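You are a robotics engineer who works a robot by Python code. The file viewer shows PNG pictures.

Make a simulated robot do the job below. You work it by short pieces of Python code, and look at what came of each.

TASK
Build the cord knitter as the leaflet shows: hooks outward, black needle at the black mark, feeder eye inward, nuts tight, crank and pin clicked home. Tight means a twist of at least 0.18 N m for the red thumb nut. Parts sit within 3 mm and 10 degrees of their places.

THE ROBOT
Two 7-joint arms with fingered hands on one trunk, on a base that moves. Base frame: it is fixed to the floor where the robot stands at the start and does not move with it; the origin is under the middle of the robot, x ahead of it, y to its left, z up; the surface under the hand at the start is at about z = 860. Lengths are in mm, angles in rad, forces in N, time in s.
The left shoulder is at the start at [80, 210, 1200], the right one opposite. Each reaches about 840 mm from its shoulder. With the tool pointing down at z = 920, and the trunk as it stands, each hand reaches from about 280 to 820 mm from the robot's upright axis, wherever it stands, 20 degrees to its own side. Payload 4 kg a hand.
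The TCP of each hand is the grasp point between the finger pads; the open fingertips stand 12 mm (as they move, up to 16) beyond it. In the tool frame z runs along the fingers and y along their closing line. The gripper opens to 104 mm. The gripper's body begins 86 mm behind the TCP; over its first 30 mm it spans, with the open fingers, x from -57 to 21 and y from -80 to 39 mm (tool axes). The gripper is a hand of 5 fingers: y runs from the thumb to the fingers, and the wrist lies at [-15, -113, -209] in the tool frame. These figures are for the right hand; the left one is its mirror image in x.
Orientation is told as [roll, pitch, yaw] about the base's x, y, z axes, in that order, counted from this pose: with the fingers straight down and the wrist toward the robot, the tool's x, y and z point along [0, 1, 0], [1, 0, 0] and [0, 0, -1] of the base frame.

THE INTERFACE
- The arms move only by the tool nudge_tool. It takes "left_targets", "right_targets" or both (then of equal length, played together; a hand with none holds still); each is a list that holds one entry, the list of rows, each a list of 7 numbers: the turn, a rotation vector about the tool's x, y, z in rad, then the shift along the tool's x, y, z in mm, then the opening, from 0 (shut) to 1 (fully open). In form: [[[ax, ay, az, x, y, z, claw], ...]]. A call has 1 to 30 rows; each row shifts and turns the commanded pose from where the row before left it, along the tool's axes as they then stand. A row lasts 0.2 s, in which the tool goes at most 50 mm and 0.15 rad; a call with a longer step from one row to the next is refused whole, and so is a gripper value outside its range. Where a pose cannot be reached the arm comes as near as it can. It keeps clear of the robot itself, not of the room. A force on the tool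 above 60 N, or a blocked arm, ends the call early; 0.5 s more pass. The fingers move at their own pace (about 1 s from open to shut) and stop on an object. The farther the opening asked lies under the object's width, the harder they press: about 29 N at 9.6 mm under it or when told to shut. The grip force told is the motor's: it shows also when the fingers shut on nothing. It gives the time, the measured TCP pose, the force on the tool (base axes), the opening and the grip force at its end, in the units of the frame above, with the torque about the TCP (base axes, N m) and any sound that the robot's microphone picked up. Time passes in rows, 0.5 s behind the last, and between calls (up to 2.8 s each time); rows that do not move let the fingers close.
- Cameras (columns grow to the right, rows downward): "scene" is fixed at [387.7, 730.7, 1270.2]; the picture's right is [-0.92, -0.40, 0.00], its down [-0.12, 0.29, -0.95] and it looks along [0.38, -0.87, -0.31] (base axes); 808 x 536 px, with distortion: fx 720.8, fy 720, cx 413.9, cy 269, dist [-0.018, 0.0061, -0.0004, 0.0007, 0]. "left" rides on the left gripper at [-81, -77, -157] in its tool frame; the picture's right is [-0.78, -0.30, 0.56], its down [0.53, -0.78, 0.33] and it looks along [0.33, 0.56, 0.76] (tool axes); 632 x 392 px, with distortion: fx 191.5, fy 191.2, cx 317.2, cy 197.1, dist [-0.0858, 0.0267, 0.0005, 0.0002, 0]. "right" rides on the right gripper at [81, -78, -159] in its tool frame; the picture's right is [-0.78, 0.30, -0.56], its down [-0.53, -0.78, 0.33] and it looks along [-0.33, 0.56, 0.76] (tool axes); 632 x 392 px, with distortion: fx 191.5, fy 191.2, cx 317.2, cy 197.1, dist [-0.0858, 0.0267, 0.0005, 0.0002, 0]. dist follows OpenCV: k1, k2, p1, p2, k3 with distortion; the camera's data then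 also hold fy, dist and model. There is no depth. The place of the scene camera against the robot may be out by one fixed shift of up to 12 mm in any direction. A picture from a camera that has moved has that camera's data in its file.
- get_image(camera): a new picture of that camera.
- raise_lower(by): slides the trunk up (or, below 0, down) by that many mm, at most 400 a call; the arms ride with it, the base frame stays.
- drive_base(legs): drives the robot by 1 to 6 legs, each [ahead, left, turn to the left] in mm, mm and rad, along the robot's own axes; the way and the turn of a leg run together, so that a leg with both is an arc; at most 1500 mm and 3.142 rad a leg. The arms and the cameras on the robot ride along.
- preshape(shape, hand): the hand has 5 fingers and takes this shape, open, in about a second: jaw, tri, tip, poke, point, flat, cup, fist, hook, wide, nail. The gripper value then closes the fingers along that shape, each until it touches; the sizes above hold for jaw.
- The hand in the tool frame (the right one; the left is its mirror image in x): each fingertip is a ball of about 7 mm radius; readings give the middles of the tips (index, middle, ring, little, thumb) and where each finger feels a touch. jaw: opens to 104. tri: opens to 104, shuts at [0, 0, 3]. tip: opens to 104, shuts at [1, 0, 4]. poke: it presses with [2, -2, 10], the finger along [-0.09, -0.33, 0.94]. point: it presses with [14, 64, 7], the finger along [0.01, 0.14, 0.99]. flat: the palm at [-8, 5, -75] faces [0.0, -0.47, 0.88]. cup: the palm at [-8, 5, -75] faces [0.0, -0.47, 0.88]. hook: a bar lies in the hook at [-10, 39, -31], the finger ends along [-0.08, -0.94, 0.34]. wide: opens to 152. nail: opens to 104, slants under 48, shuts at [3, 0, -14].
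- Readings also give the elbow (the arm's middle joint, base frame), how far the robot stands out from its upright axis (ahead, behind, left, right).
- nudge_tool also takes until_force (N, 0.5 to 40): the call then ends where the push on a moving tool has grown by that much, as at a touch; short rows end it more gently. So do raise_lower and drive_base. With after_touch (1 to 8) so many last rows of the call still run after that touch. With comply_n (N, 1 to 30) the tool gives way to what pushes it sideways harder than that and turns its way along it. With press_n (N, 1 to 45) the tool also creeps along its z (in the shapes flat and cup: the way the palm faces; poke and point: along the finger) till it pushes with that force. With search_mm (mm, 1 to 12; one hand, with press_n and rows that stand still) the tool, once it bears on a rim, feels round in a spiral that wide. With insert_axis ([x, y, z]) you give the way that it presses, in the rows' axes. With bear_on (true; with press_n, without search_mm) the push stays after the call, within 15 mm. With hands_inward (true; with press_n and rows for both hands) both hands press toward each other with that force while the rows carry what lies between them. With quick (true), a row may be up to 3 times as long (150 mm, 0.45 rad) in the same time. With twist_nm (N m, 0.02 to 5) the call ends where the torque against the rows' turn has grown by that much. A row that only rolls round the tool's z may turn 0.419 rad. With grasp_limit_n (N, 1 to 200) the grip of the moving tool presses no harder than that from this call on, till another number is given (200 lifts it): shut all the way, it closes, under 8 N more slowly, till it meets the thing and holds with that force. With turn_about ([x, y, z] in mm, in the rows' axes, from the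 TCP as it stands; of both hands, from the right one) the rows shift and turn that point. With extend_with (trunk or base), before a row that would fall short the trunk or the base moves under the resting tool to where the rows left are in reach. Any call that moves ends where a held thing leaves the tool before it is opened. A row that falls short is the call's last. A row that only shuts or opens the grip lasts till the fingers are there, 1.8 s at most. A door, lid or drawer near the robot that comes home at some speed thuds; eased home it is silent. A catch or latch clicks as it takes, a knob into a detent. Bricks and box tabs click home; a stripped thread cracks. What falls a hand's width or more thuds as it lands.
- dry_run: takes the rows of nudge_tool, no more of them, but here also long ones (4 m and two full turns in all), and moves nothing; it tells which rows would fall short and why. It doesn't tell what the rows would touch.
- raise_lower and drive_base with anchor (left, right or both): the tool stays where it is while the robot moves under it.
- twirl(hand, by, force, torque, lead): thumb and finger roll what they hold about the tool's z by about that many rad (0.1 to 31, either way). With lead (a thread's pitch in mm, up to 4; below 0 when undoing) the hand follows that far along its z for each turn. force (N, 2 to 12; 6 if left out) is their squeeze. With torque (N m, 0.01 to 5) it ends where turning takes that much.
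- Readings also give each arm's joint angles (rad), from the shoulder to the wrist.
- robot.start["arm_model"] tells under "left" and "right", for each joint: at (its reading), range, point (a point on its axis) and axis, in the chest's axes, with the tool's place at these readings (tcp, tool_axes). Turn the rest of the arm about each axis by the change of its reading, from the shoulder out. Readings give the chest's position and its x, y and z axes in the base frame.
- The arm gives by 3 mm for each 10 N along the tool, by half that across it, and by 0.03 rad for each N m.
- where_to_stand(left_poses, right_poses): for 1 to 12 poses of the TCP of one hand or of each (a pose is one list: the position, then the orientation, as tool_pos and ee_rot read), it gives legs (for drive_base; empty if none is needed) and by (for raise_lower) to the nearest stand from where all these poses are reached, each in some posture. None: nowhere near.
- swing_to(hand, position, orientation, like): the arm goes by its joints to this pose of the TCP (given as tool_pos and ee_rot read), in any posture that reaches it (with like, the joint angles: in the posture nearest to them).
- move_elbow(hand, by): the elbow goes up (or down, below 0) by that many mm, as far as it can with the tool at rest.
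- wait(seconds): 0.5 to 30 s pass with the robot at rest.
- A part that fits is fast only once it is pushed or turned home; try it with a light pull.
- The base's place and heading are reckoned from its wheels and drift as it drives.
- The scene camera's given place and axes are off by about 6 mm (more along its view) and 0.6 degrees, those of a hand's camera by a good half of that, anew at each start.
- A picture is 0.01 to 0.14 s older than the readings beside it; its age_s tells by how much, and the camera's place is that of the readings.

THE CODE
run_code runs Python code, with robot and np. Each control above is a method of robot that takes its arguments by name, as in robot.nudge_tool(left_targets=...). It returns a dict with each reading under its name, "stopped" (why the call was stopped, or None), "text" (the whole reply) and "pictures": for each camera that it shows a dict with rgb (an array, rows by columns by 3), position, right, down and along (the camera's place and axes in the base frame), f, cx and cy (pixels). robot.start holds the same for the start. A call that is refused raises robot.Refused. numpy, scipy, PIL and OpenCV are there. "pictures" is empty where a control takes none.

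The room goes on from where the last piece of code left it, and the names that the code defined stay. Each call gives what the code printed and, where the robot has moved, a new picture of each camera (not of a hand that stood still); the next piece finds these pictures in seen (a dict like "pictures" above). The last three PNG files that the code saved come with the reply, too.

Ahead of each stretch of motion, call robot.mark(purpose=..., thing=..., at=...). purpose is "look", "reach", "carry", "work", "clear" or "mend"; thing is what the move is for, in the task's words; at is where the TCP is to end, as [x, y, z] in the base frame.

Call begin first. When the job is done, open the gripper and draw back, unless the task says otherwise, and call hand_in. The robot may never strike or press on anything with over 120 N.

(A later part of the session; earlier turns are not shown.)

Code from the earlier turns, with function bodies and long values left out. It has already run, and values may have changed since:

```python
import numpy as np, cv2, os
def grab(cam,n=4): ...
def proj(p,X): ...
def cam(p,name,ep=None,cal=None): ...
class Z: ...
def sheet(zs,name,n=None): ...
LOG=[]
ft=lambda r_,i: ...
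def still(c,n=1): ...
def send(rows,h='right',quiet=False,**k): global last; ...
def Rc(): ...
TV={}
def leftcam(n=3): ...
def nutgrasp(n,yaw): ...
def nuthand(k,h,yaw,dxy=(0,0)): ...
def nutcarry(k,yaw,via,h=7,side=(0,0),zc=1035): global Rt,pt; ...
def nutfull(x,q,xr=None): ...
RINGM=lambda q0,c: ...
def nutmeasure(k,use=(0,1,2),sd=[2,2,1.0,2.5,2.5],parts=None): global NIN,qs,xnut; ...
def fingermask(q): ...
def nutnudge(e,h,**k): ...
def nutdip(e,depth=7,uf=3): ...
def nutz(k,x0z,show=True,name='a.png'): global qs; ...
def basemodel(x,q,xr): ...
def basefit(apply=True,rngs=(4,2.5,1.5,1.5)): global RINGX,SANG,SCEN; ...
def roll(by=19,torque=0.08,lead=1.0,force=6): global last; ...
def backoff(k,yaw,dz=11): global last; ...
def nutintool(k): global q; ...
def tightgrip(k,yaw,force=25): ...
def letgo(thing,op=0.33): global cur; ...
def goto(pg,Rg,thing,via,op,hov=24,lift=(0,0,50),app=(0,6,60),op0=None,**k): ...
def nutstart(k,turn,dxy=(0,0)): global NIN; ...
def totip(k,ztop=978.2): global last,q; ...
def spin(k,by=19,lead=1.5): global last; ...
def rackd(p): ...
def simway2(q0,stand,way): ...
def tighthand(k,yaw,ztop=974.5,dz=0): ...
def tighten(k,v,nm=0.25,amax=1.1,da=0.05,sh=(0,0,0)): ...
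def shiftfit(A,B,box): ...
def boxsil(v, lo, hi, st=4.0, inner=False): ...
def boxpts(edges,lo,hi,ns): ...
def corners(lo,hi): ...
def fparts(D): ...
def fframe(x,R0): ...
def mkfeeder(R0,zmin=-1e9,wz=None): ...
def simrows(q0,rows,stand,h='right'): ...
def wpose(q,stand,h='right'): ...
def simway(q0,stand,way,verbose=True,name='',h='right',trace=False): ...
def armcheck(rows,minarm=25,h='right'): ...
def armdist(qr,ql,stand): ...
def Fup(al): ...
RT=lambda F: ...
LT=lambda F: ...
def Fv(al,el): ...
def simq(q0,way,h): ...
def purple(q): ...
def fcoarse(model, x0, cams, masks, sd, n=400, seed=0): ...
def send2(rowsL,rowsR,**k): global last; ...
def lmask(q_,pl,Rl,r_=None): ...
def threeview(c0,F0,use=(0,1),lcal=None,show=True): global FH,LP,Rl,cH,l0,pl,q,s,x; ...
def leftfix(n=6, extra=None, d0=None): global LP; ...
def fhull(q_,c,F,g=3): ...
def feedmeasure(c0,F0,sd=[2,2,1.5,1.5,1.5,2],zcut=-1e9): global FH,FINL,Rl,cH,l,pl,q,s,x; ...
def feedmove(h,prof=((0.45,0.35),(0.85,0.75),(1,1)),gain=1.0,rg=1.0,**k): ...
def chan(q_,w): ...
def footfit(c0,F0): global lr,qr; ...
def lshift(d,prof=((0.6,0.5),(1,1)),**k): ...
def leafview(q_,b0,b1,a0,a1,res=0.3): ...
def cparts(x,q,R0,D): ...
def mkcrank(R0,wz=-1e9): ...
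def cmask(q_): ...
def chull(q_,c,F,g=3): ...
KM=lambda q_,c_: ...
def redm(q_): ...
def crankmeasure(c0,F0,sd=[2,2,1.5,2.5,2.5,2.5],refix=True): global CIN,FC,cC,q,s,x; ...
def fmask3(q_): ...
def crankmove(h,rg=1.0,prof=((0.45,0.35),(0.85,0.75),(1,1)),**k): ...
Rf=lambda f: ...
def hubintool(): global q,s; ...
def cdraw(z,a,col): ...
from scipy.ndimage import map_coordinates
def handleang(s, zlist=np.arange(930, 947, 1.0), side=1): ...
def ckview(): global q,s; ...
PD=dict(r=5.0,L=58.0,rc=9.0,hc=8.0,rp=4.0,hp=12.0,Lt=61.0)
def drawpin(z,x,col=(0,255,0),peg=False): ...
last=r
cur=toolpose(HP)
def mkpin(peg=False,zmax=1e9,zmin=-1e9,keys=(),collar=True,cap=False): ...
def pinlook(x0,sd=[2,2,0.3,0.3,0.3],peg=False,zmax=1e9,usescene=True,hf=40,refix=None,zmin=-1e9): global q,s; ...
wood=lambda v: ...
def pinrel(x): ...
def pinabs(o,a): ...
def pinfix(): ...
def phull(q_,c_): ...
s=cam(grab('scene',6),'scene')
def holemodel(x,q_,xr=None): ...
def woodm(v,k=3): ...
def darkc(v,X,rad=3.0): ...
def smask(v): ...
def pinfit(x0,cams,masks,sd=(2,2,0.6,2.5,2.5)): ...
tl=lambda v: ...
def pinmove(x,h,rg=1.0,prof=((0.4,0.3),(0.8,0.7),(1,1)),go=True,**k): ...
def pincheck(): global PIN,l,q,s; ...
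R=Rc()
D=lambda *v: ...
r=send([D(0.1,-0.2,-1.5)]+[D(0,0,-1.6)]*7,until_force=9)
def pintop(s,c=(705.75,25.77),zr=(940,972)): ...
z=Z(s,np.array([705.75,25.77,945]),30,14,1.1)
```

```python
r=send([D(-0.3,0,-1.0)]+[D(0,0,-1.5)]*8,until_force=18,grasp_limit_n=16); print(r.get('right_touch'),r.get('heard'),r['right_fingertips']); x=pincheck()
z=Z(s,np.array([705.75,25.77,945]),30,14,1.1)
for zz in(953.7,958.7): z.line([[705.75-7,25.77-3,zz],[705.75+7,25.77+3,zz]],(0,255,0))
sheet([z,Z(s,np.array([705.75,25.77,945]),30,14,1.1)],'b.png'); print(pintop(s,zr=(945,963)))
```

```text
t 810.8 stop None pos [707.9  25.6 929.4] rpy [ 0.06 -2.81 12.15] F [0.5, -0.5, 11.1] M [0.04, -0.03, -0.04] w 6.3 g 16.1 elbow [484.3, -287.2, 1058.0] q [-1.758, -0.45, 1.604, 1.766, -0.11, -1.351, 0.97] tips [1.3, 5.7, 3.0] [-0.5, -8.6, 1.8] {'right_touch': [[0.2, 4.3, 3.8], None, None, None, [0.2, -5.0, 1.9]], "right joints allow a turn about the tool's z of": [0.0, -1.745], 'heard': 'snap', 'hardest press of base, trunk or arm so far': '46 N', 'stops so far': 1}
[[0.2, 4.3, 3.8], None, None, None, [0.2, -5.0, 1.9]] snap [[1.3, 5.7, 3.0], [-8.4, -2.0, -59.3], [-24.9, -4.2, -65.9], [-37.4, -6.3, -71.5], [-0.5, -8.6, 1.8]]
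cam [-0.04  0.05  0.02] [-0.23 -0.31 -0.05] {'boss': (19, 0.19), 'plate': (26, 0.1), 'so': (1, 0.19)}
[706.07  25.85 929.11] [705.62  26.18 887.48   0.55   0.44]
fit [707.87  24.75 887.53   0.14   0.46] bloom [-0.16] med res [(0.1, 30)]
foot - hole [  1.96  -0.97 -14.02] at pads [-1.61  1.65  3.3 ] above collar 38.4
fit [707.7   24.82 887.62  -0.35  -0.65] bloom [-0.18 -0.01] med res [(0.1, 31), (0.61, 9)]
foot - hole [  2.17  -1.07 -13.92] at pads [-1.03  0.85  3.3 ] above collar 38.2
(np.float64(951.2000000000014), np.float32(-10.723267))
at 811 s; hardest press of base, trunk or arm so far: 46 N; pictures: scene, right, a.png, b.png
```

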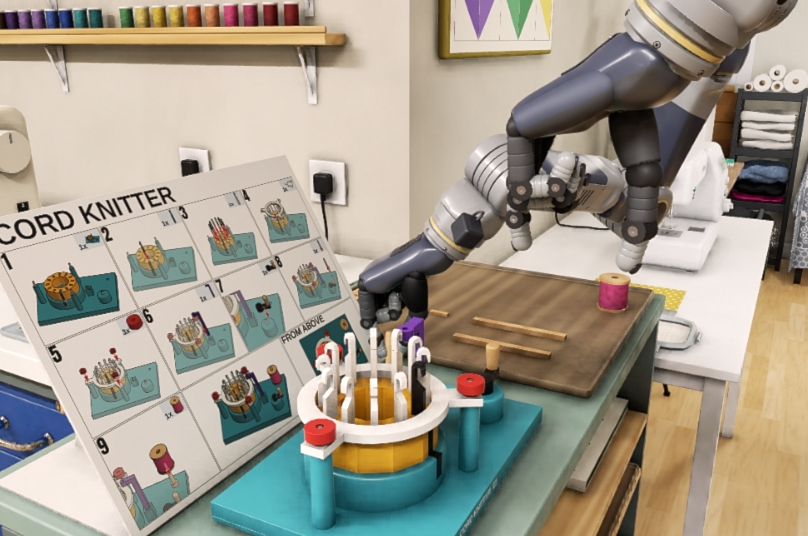

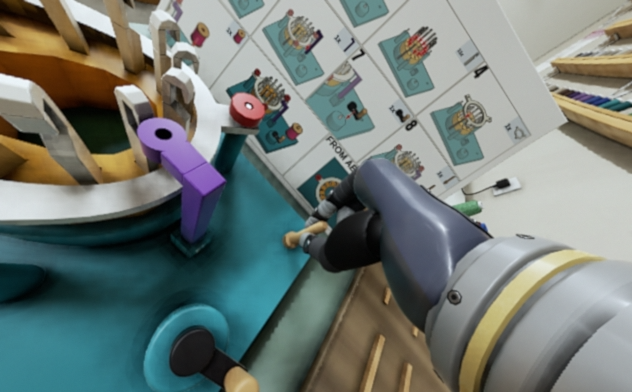

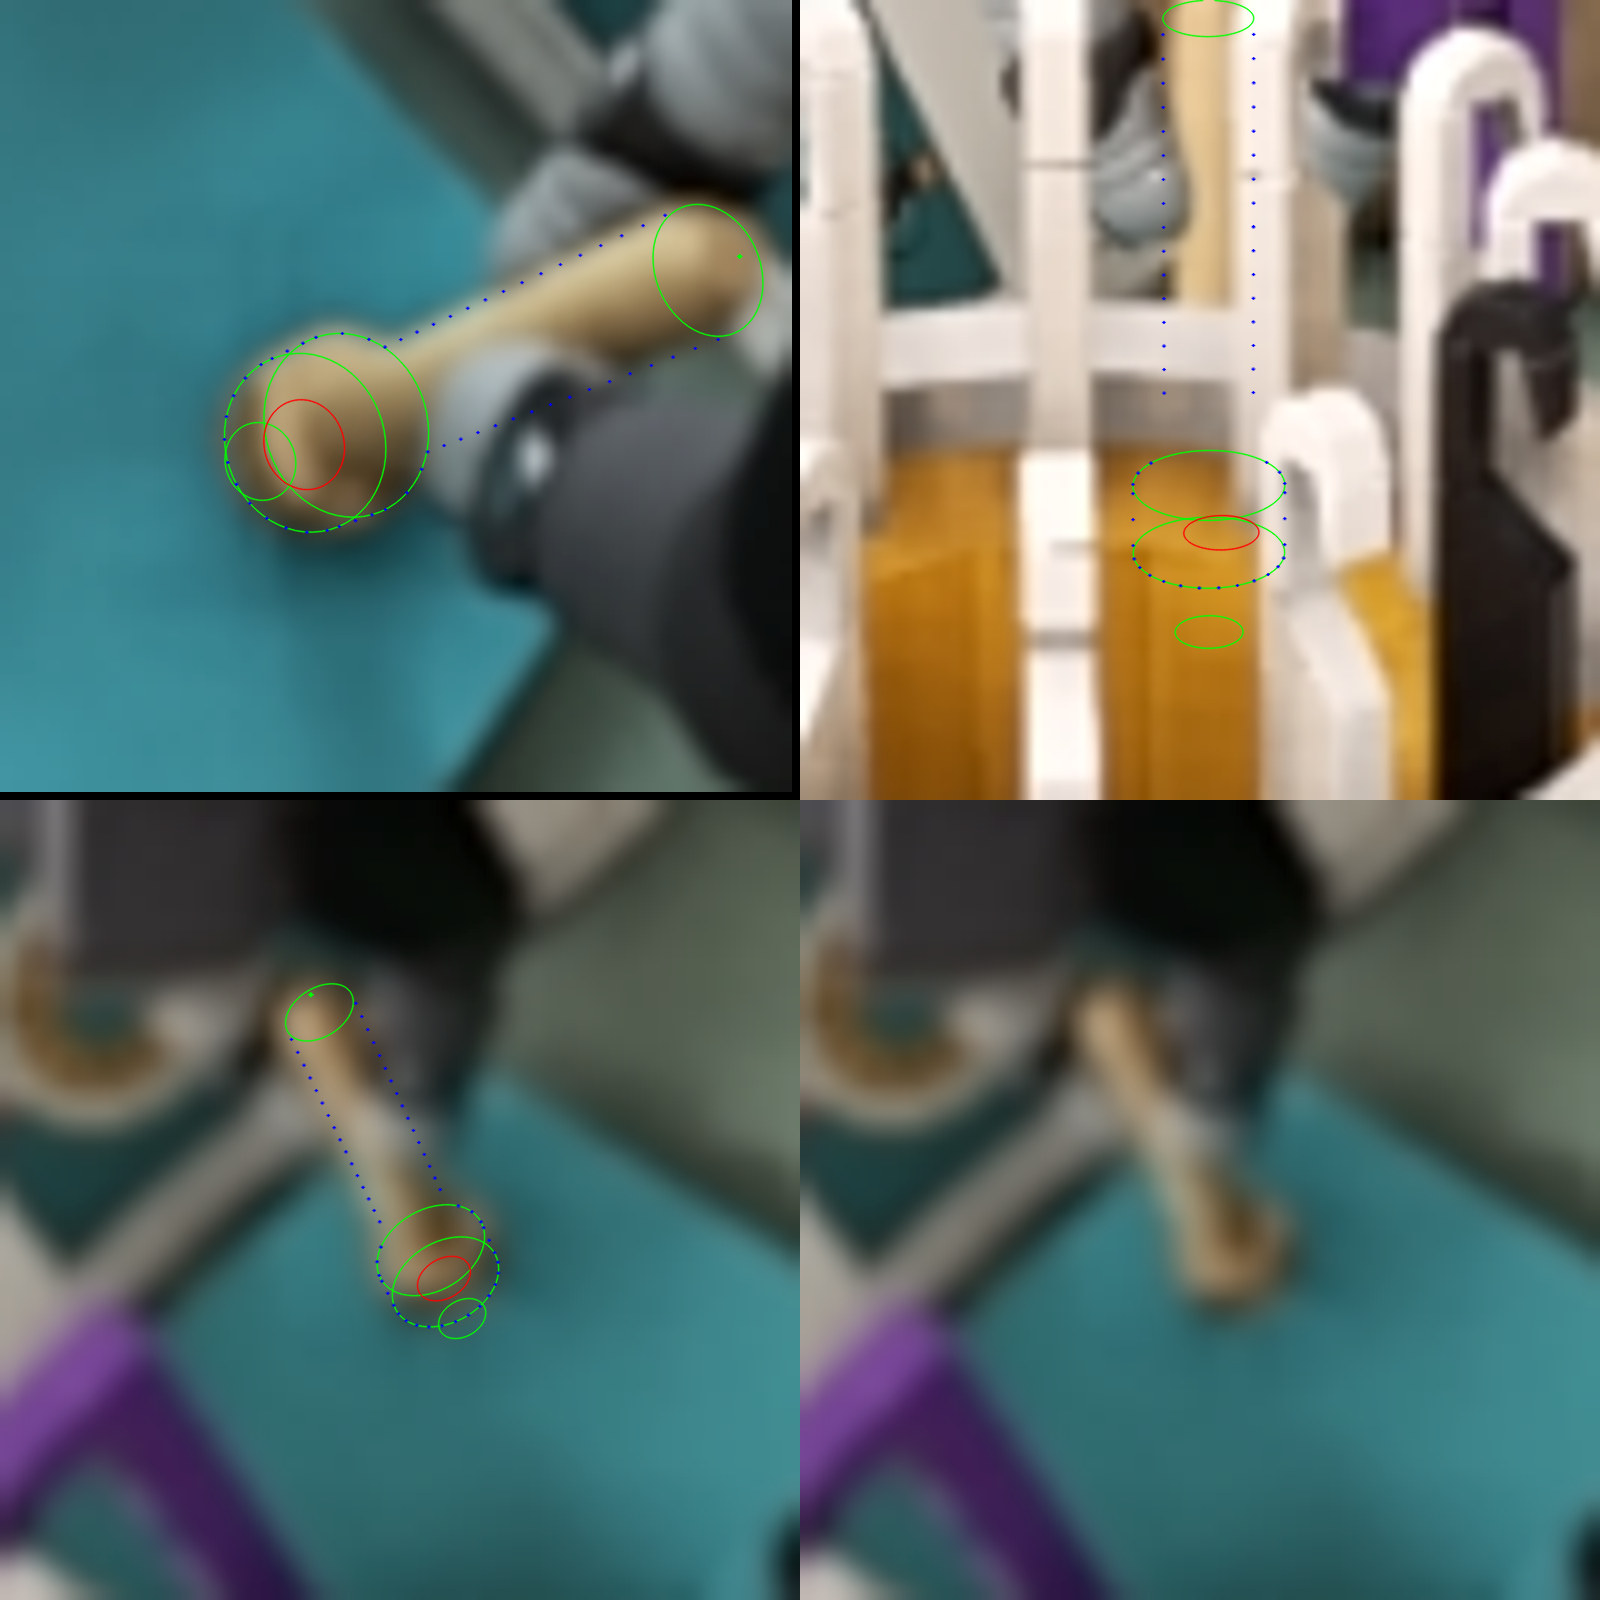

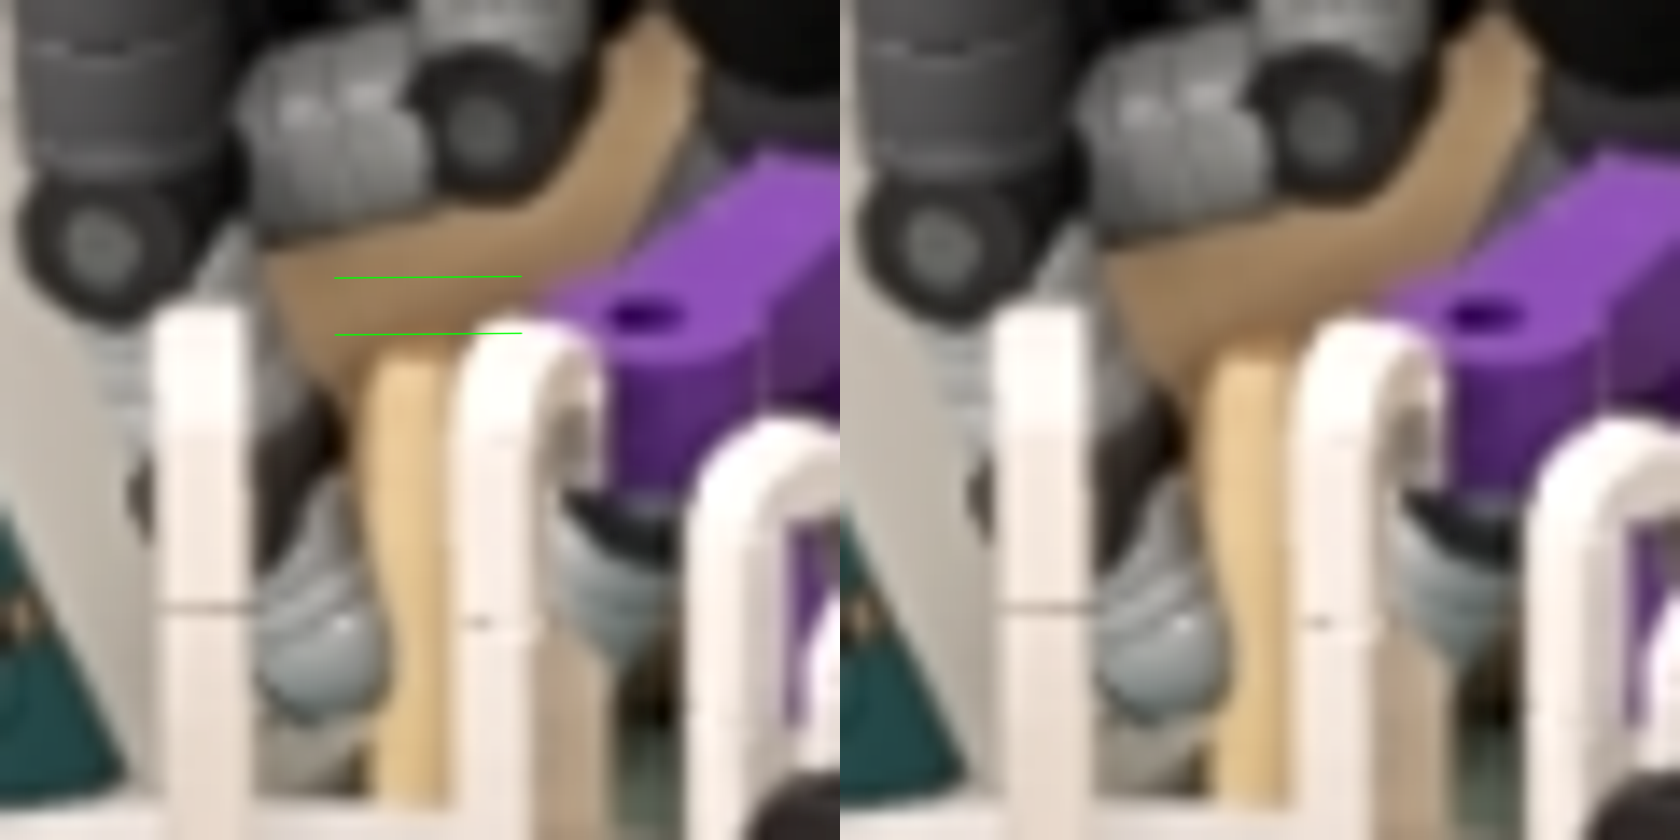

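```python
r=send([D(0,0,1.6)]*3+[D(0,0,0.6)]*2+still(0.0,2),grasp_limit_n=10); print(r.get('right_touch'),r.get('heard'),r['right_fingertips'])
s=cam(grab('scene',6),'scene'); print(pintop(s,zr=(945,963)))
```

```text
t 812.3 stop stopped in row 6 (right hand): the held thing left the tool; the commanded pose is now the measured one pos [703.8  28.5 929.4] rpy [ 0.4  -2.35 12.38] F [-0.9, 3.0, 0.2] M [0.0, 0.02, -0.01] w 0.0 g 10.3 elbow [483.4, -291.3, 1059.5] q [-1.758, -0.447, 1.602, 1.772, -0.103, -1.358, 0.969] tips [2.5, 2.9, 3.5] [-1.1, -5.9, 1.7] {"right joints allow a turn about the tool's z of": [0.0, -1.745], 'hardest press of base, trunk or arm so far': '46 N', 'stops so far': 1, 'stopped in row 6 (right hand)': 'the held thing left the tool; the commanded pose is now the measured one'}
None None [[2.5, 2.9, 3.5], [-8.6, -4.9, -52.6], [-25.1, -6.7, -58.9], [-35.3, -8.2, -64.4], [-1.1, -5.9, 1.7]]
(np.float64(956.7000000000027), np.float32(-6.6228485))
at 812 s; hardest press of base, trunk or arm so far: 46 N; pictures: scene, right
```

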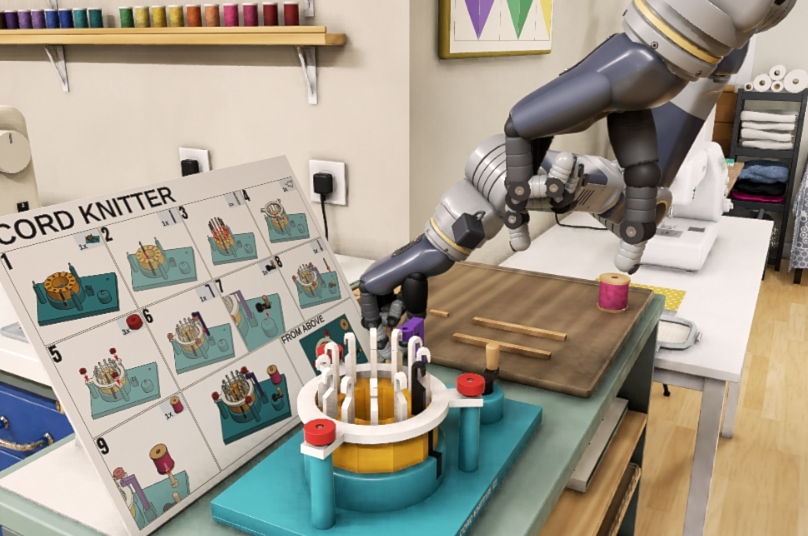

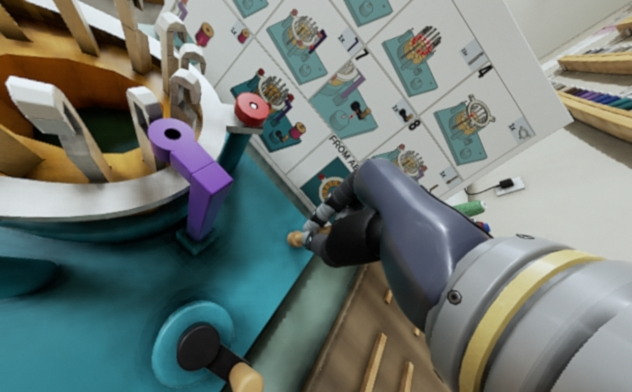

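```python
q=pinfix(); l=leftcam(6); l['cx']+=-0.4; l['cy']+=0.3; print(cur)
XP=np.array([705.75,25.77,891.05,0,0])
zs=[]
for v,hf in((q,33),(s,40),(l,25)):
    z=drawpin(Z(v,XP[:3]+[0,0,30],hf,400//hf,1.1),XP); 
    for i in(0,4): z.ball(cur[0]+cur[1]@ft(last,i),7,(255,0,255))
    zs.append(z)
zs.append(Z(s,XP[:3]+[0,0,50],25,16,1.1)); sheet(zs,'a.png',2)
print(cur[1].T@(np.array([705.75,25.77,926])-cur[0]))
```

```text
cam [0.01 0.01 0.11] [ 0.15  0.92 -0.42] {'boss': (18, 0.23), 'plate': (24, 0.07), 'so': (5, 0.79)}
(array([703.06,  27.97, 928.53]), array([[-0.21,  0.98,  0.04],
       [ 0.98,  0.21,  0.01],
       [ 0.01,  0.04, -1.  ]]))
[-2.74  2.06  2.6 ]
at 812 s; hardest press of base, trunk or arm so far: 46 N; pictures: a.png
```

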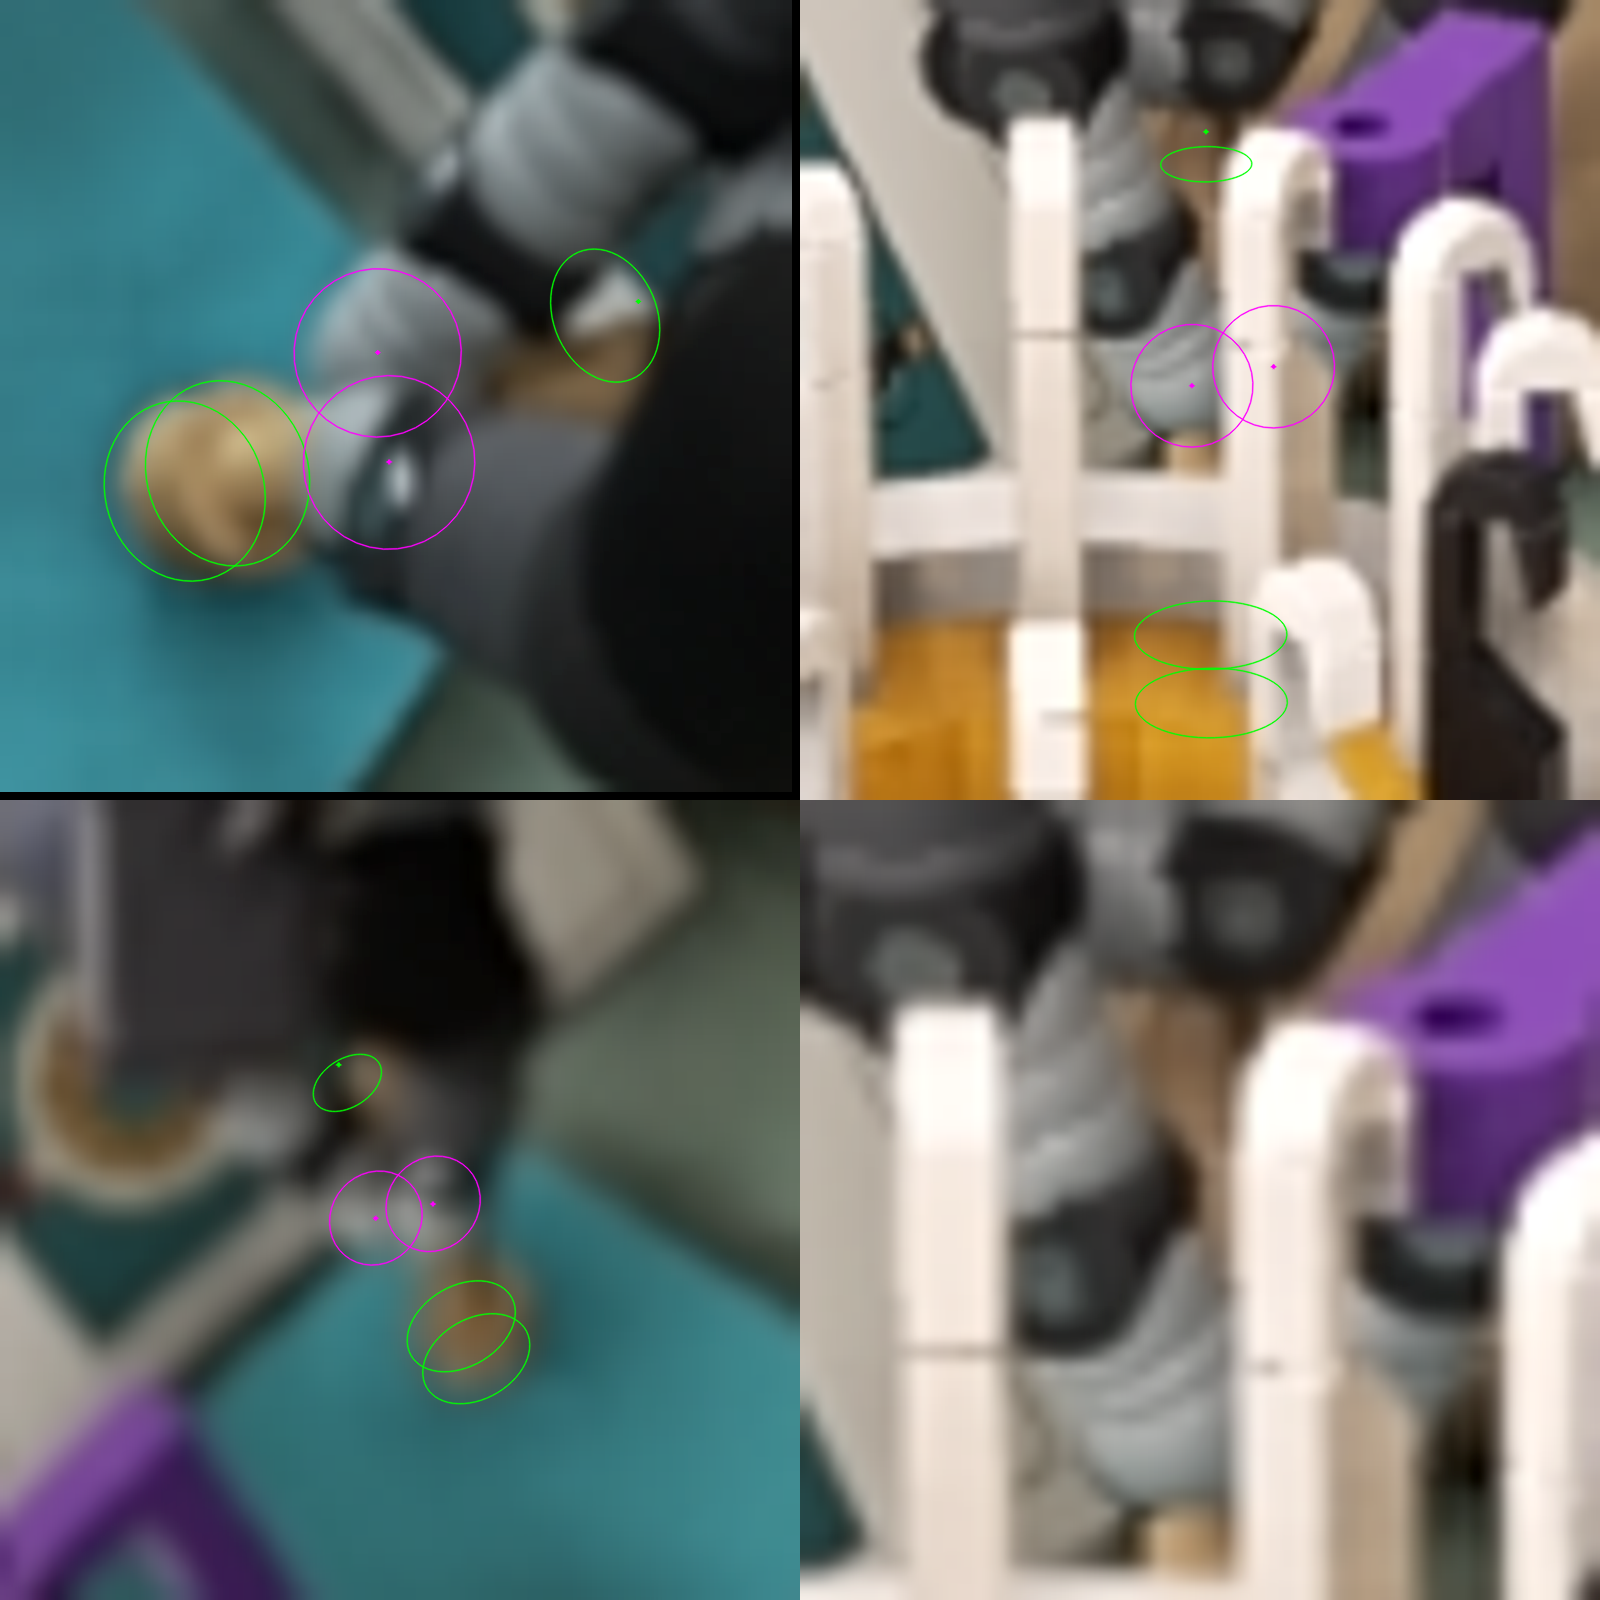

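```python
robot.mark(purpose='mend',thing='pin',at=cur[0].tolist())
r=send(still(0.22)); print(r.get('right_touch'),r.get('heard'),r['right_fingertips'])
basefit(apply=False)
def pinstand():
    global q,s,l
    q=pinfix(); s=cam(grab('scene',6),'scene'); l=leftcam(6); l['cx']+=-0.4; l['cy']+=0.3
    x,f=pinfit(XP,[q,wood(s)],[fmask3(q),fmask3(s)|smask(s)],sd=(1.5,1.5,0.3,3,3)); print(cur[0],pintop(s,zr=(945,963)))
    zs=[]
    for v,hf in((q,33),(s,40),(l,25)):
        z=drawpin(Z(v,XP[:3]+[0,0,30],hf,400//hf,1.1),XP).dot(mkpin()(x,v)[0],(0,0,255),1)
        for i in(0,4): z.ball(cur[0]+cur[1]@ft(last,i),7,(255,0,255))
        zs.append(z)
    z=Z(s,XP[:3]+[0,0,50],25,16,1.1)
    for zz in(953.7,958.7): z.line([[705.75-7,25.77-3,zz],[705.75+7,25.77+3,zz]],(0,255,0))
    zs.append(z); sheet(zs,'a.png',2); return x
PD['r']=4.8; x=pinstand()
```

```text
t 813.7 stop None pos [704.7  26.9 928.6] rpy [ 0.06 -2.29 12.32] F [-0.3, 0.0, 1.6] M [0.0, -0.06, 0.0] w 21.4 g 0.0 elbow [484.1, -289.7, 1057.9] q [-1.758, -0.449, 1.604, 1.772, -0.103, -1.36, 0.969] tips [0.5, 20.1, 3.6] [-0.3, -19.3, 3.1] {'left_mean force': [0.01, -0.08, -0.15], 'right_mean force': [-0.19, 0.82, 0.31], 'right_touch': [None, [-9.2, 4.2, -23.6], None, None, None], "right joints allow a turn about the tool's z of": [0.0, -1.745], 'hardest press of base, trunk or arm so far': '46 N', 'stops so far': 1}
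[None, [-9.2, 4.2, -23.6], None, None, None] None [[0.5, 20.1, 3.6], [-8.4, -4.7, -47.9], [-25.2, -7.6, -55.9], [-36.0, -8.2, -62.2], [-0.3, -19.3, 3.1]]
fit [650.09 189.26  84.91] bloom [-0.02 -0.02] med res [(0.1, 70), (0.31, 150)]
base now [650.1  189.3   84.91] change [-0.    0.13 -0.02] total [-0.5  -2.9  -0.84]
cam [-0.01  0.01  0.1 ] [-0.2   0.84 -0.22] {'boss': (21, 0.56), 'plate': (24, 0.08), 'so': (6, 0.97)}
fit [707.22  24.5  891.01   2.68   1.81] bloom [-0.31 -0.02] med res [(0.13, 51), (0.05, 16)]
foot - hole [  0.86  -0.37 -10.51] at pads [-4.76  3.36  3.3 ] above collar 34.7
[703.89  26.76 928.87] (np.float64(954.8000000000022), np.float32(-20.974533))
at 814 s; hardest press of base, trunk or arm so far: 46 N; pictures: scene, right, a.png
```

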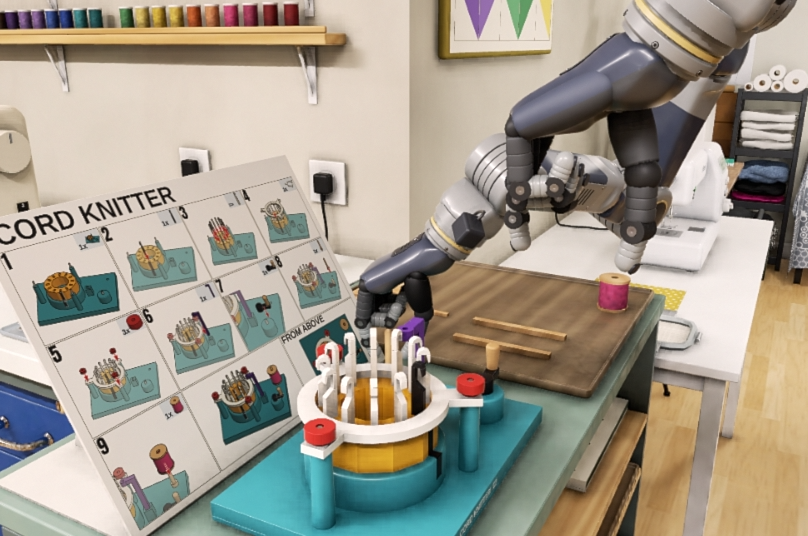

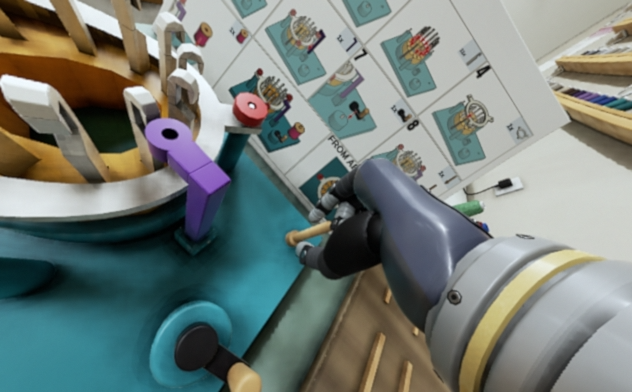

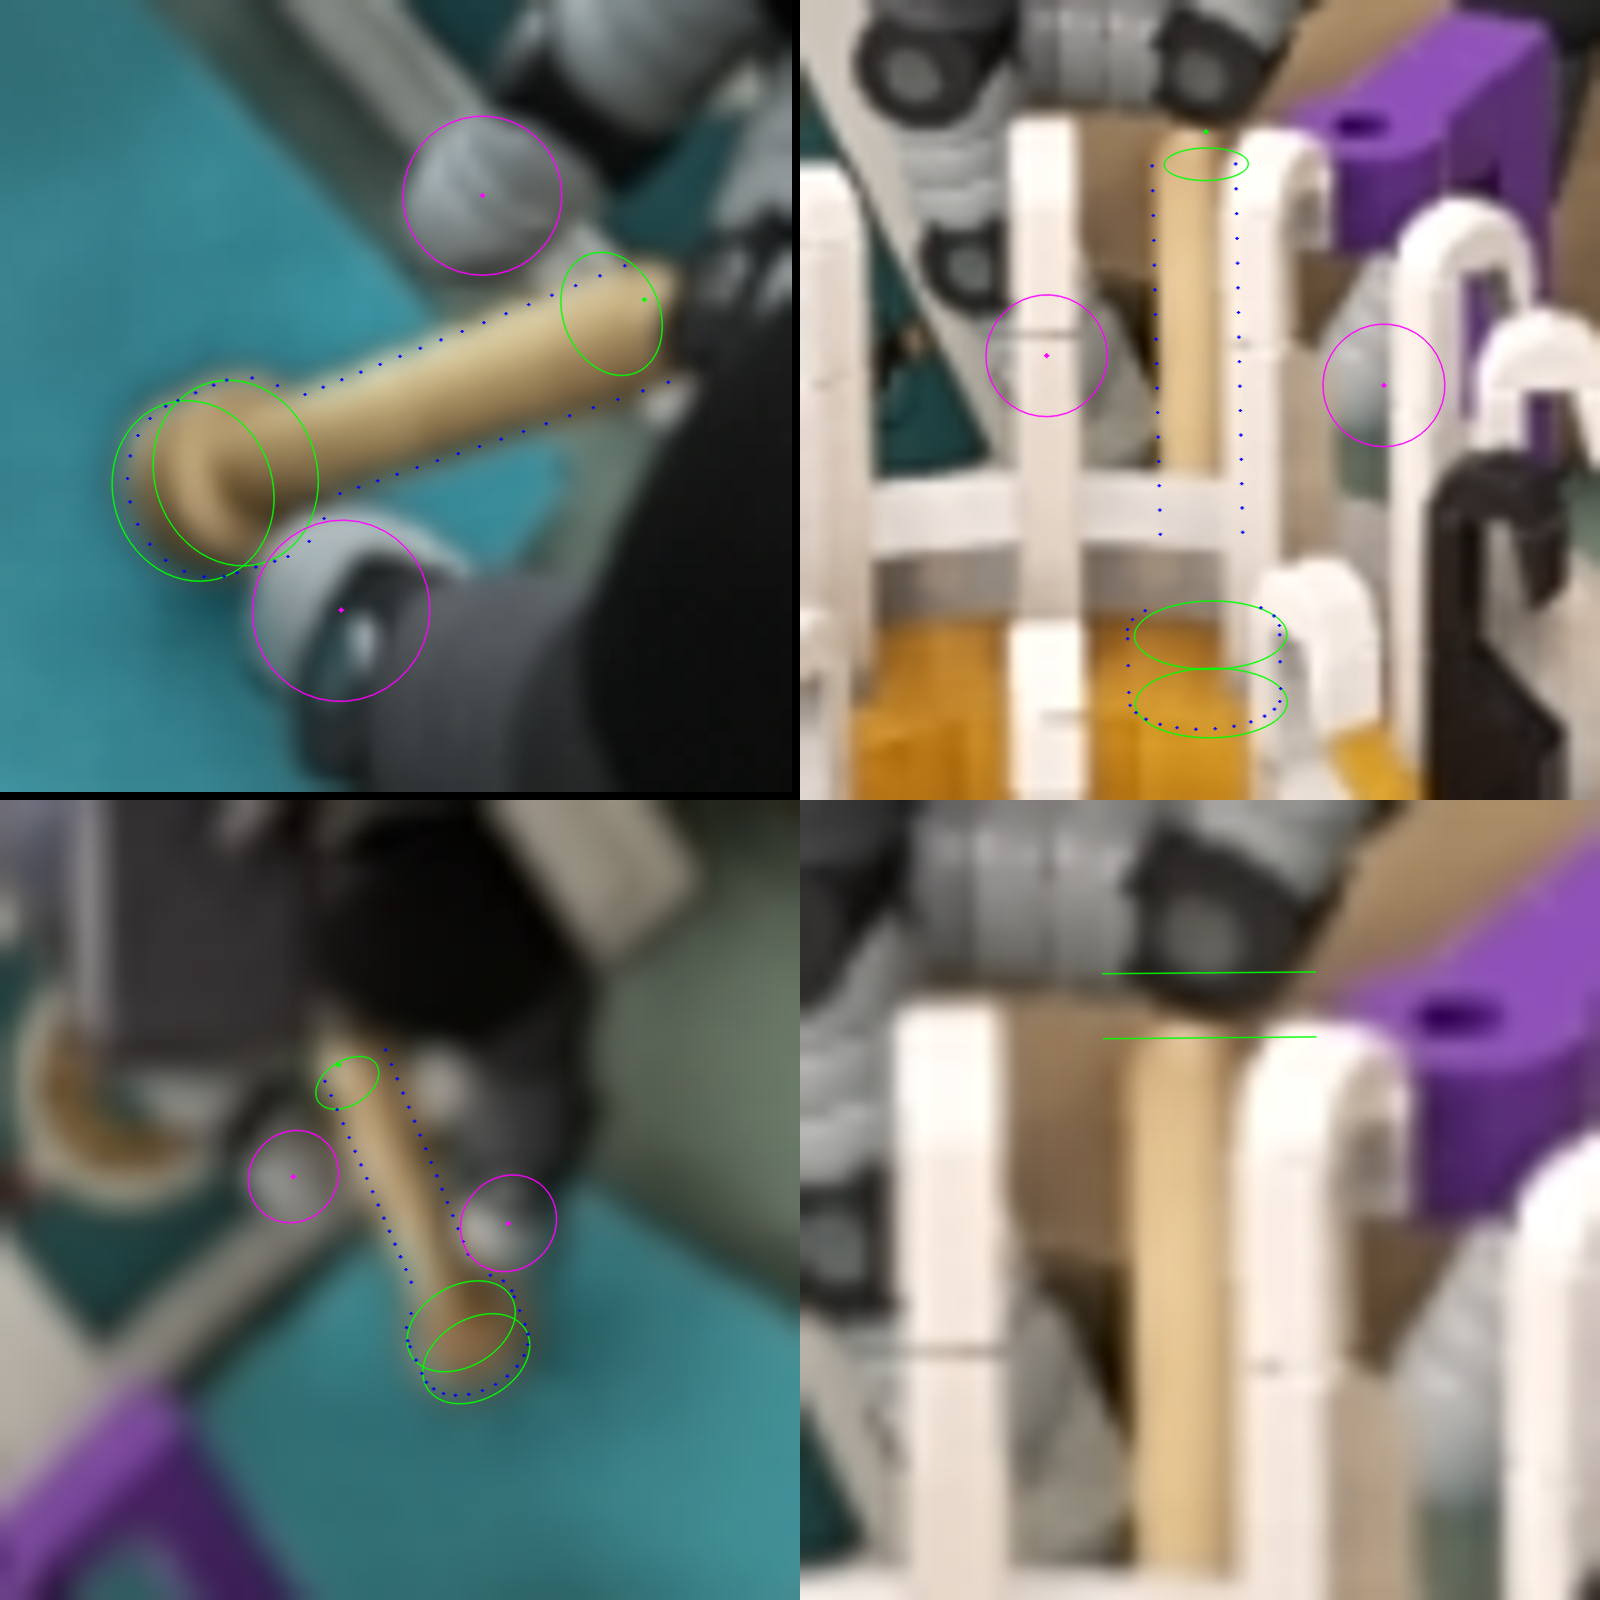

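```python
R=Rc(); Dc=lambda c,*v:[0,0,0,*map(float,R.T@np.array(v,float)),c]
r=send([Dc(0.22,0.4,-0.2,3.0),Dc(0.22,1.4,-0.7,3.0),Dc(0.22,1.2,-0.6,1.0)]); print(r.get('right_touch'),r.get('heard'),r['right_fingertips'])
x=pinstand()
```

```text
t 814.7 stop None pos [706.1  25.4 934.1] rpy [ 0.23 -2.29 12.38] F [-0.1, -0.9, 0.8] M [-0.02, 0.02, -0.01] w 21.2 g 0.1 elbow [484.4, -290.9, 1059.6] q [-1.765, -0.461, 1.62, 1.784, -0.087, -1.374, 0.958] tips [-0.2, 17.4, 3.9] [-0.3, -19.3, 3.1] {"right joints allow a turn about the tool's z of": [0.0, -1.745], 'hardest press of base, trunk or arm so far': '46 N', 'stops so far': 1}
None None [[-0.2, 17.4, 3.9], [-9.3, -3.9, -46.9], [-25.2, -7.6, -55.9], [-36.0, -8.2, -62.2], [-0.3, -19.3, 3.1]]
cam [-0.06 -0.06  0.08] [-0.71  0.55 -1.44] {'boss': (25, 0.38), 'plate': (25, 0.11), 'so': (5, 1.16)}
fit [707.42  24.54 891.03   1.79   1.76] bloom [-0.36 -0.01] med res [(0.13, 55), (0.16, 17)]
foot - hole [  1.07  -0.63 -10.51] at pads [-2.03  0.97  3.3 ] above collar 39.7
[707.13  25.04 933.91] (np.float64(961.4000000000037), np.float32(-11.348755))
at 815 s; hardest press of base, trunk or arm so far: 46 N; pictures: scene, right, a.png
```

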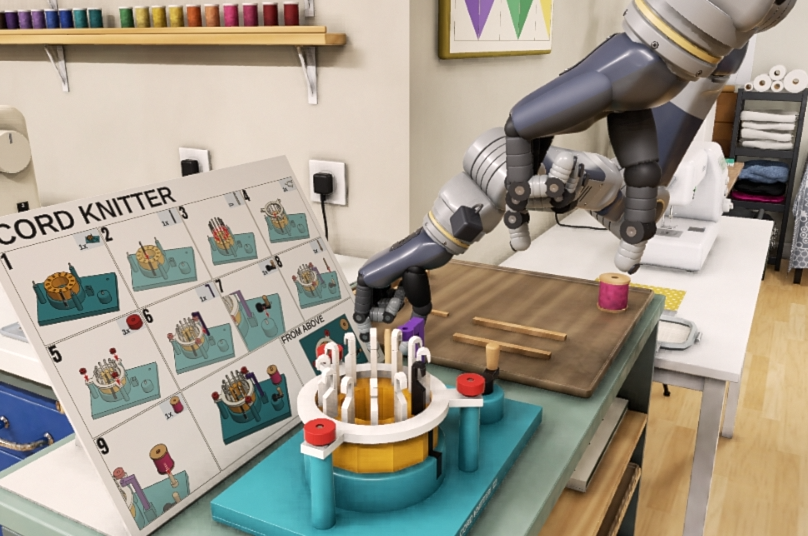

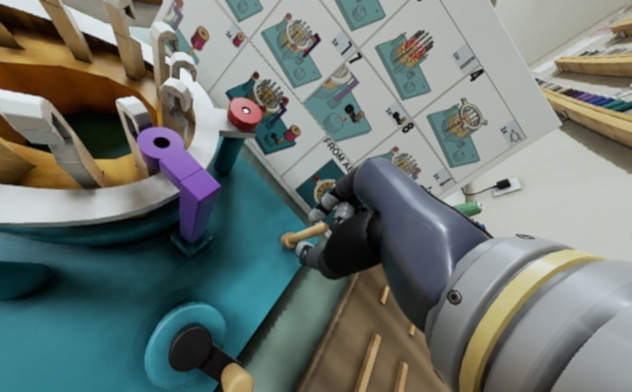

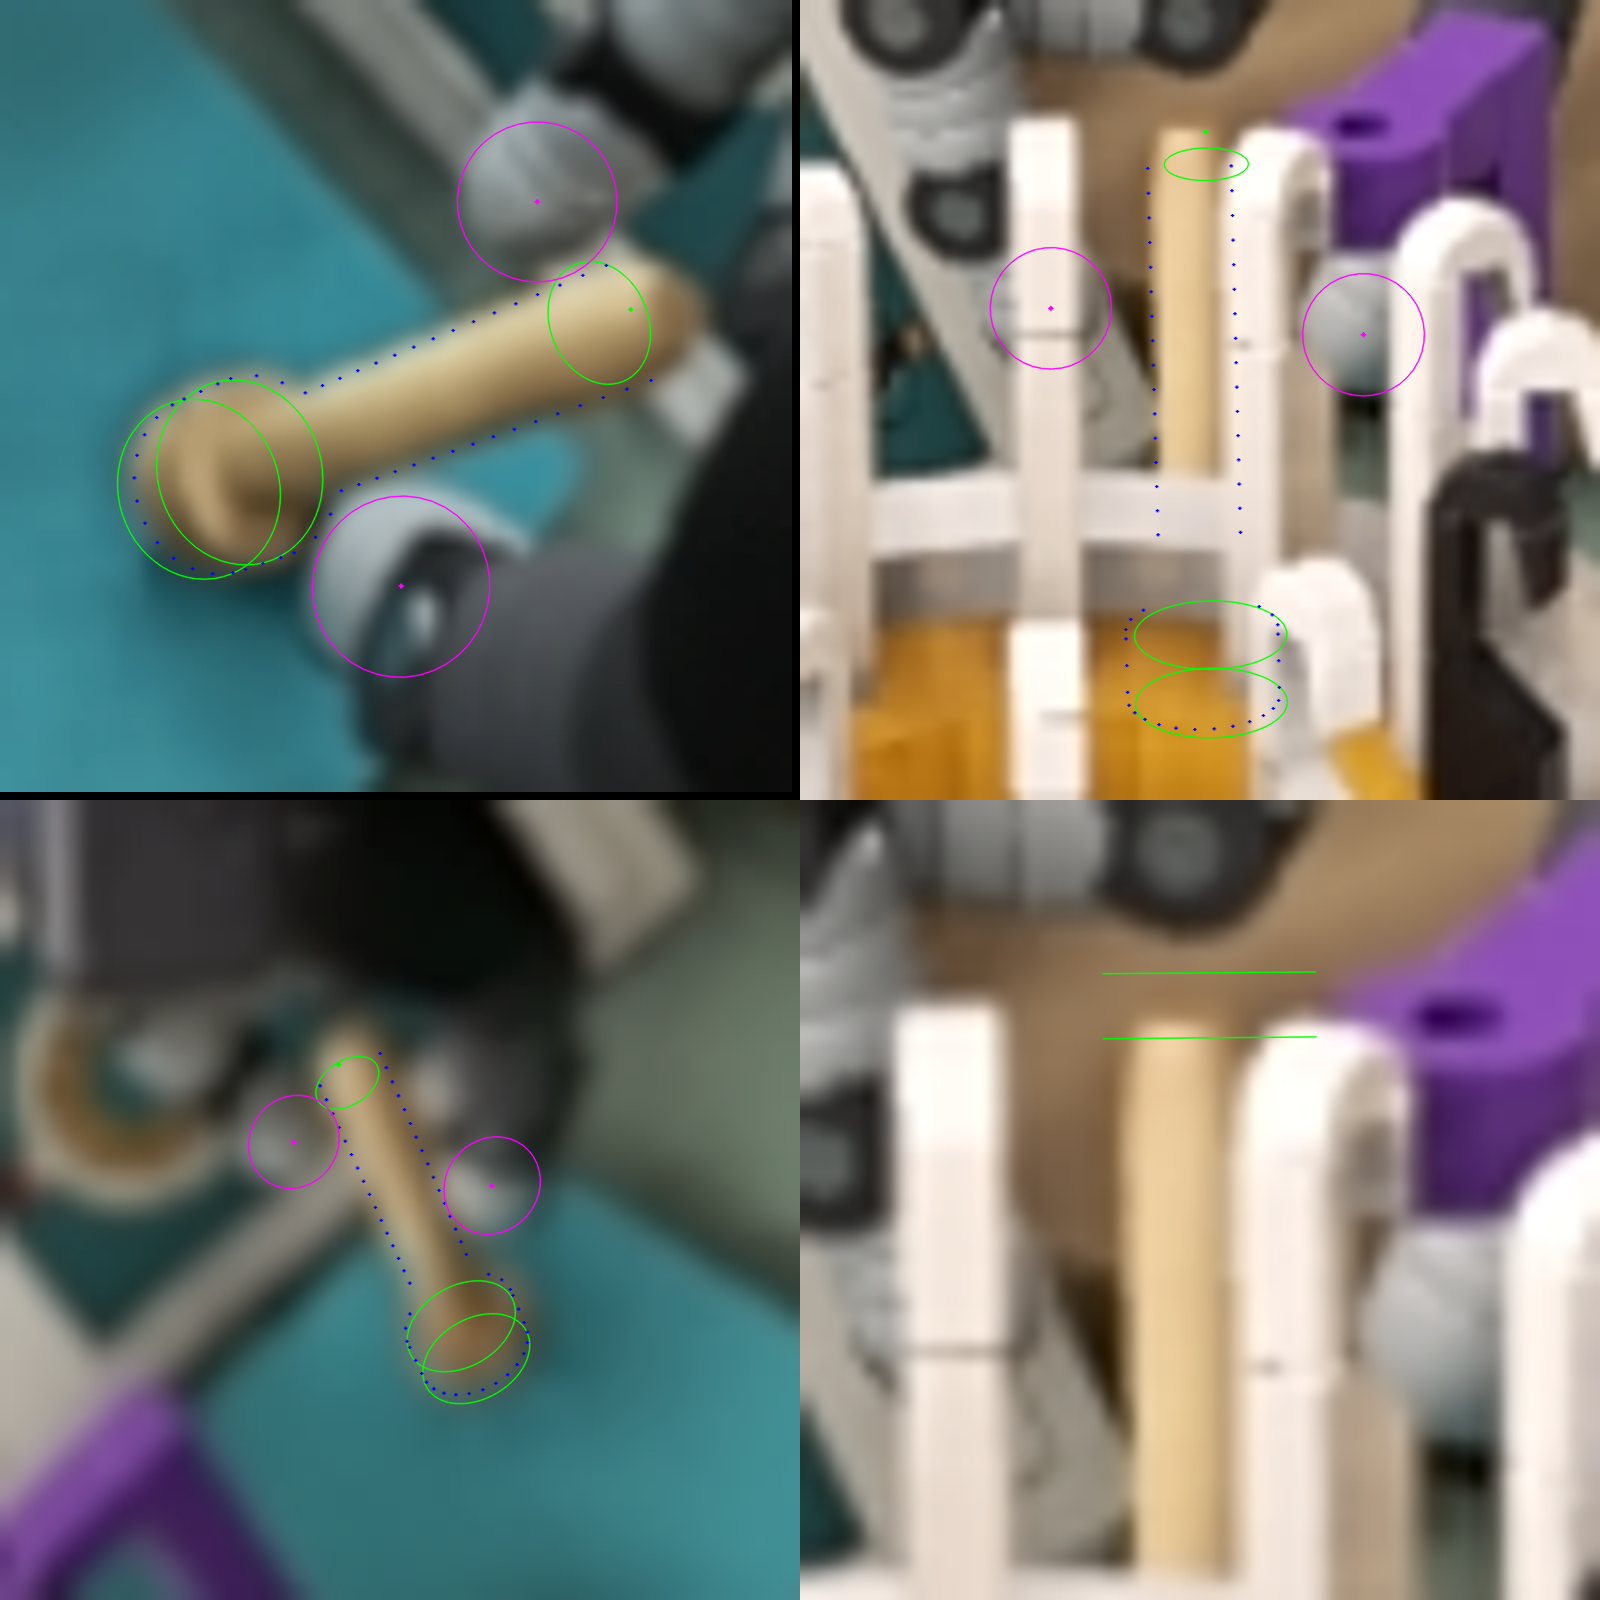

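```python
print([l_ for l_ in LOG[-3][2]['text'].split('\n') if 'heard' in l_ or 'stopped' in l_])
r=send([[0,0,0,-1.3,0.95,0,0.2],[0,0,0,-1.2,0.9,0,0.17]]); XPn=x.copy()
q=pinfix(); s=cam(grab('scene',6),'scene')
x,f=pinfit(XPn,[q,wood(s)],[fmask3(q),fmask3(s)|smask(s)],sd=(1.5,1.5,0.3,3,3)); o,a=pinrel(x); g=o+a*(3.3-o[2])/a[2]; e=g[:2]-[0.6,-0.9]; print(e,ft(last,0),ft(last,4))
if np.abs(e).max()>2.5: raise RuntimeError('far')
r=send(([[0,0,0,float(e[0]),float(e[1]),0,0.12]] if np.abs(e).max()>0.5 else [])+still(0.0),grasp_limit_n=12); print(r.get('right_touch'),r.get('heard'),r['right_fingertips'])
x=pinstand()
```

```text
['stopped in row 6 (right hand): the held thing left the tool; the commanded pose is now the measured one']
t 815.5 stop None pos [710.1  23.2 934.8] rpy [ 0.23 -2.29 12.38] F [-0.1, 0.0, 0.1] M [0.01, -0.02, 0.02] w 16.7 g 0.1 elbow [487.0, -292.3, 1059.1] q [-1.761, -0.464, 1.623, 1.782, -0.08, -1.37, 0.953] tips [1.1, 14.5, 4.6] [-0.4, -15.9, 3.5] {"right joints allow a turn about the tool's z of": [0.0, -1.745], 'hardest press of base, trunk or arm so far': '46 N', 'stops so far': 1}
cam [0.02 0.05 0.09] [0.32 0.5  0.06] {'boss': (24, 0.46), 'plate': (26, 0.07), 'so': (4, 0.48)}
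fit [707.33  24.59 891.     2.27   2.22] bloom [-0.21  0.04] med res [(0.13, 46), (0.13, 16)]
foot - hole [  0.83  -0.42 -10.52] at pads [-0.51 -0.29  3.3 ] above collar 40.6
[-1.11  0.61] [ 1.1 14.5  4.6] [ -0.4 -15.9   3.5]
t 816.9 stop None pos [710.8  22.5 935.4] rpy [ 0.23 -2.29 12.38] F [-1.8, -0.7, -0.1] M [-0.01, 0.01, -0.03] w 5.0 g 11.7 elbow [485.6, -289.4, 1064.3] q [-1.758, -0.466, 1.625, 1.78, -0.075, -1.367, 0.949] tips [1.4, 5.8, 4.0] [0.2, -12.4, 3.4] {'right_touch': [[1.1, 3.1, 4.5], None, None, None, [1.4, -7.2, 3.2]], "right joints allow a turn about the tool's z of": [0.0, -1.745], 'hardest press of base, trunk or arm so far': '46 N', 'stops so far': 1}
[[1.1, 3.1, 4.5], None, None, None, [1.4, -7.2, 3.2]] None [[1.4, 5.8, 4.0], [-8.9, -3.0, -51.5], [-25.1, -7.6, -59.9], [-34.5, -8.1, -66.4], [0.2, -12.4, 3.4]]
cam [-0.03  0.11  0.07] [ 0.4  -0.43  0.25] {'boss': (18, 0.33), 'plate': (26, 0.09), 'so': (6, 0.11)}
fit [707.03  25.43 891.02   1.35   1.27] bloom [-0.18 -0.01] med res [(0.15, 37), (0.18, 11)]
foot - hole [  0.85   0.12 -10.51] at pads [ 2.1 -1.9  3.3] above collar 41.3
[710.13  22.77 935.66] (np.float64(954.6000000000022), np.float32(-8.814346))
at 817 s; hardest press of base, trunk or arm so far: 46 N; pictures: scene, right, a.png
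```

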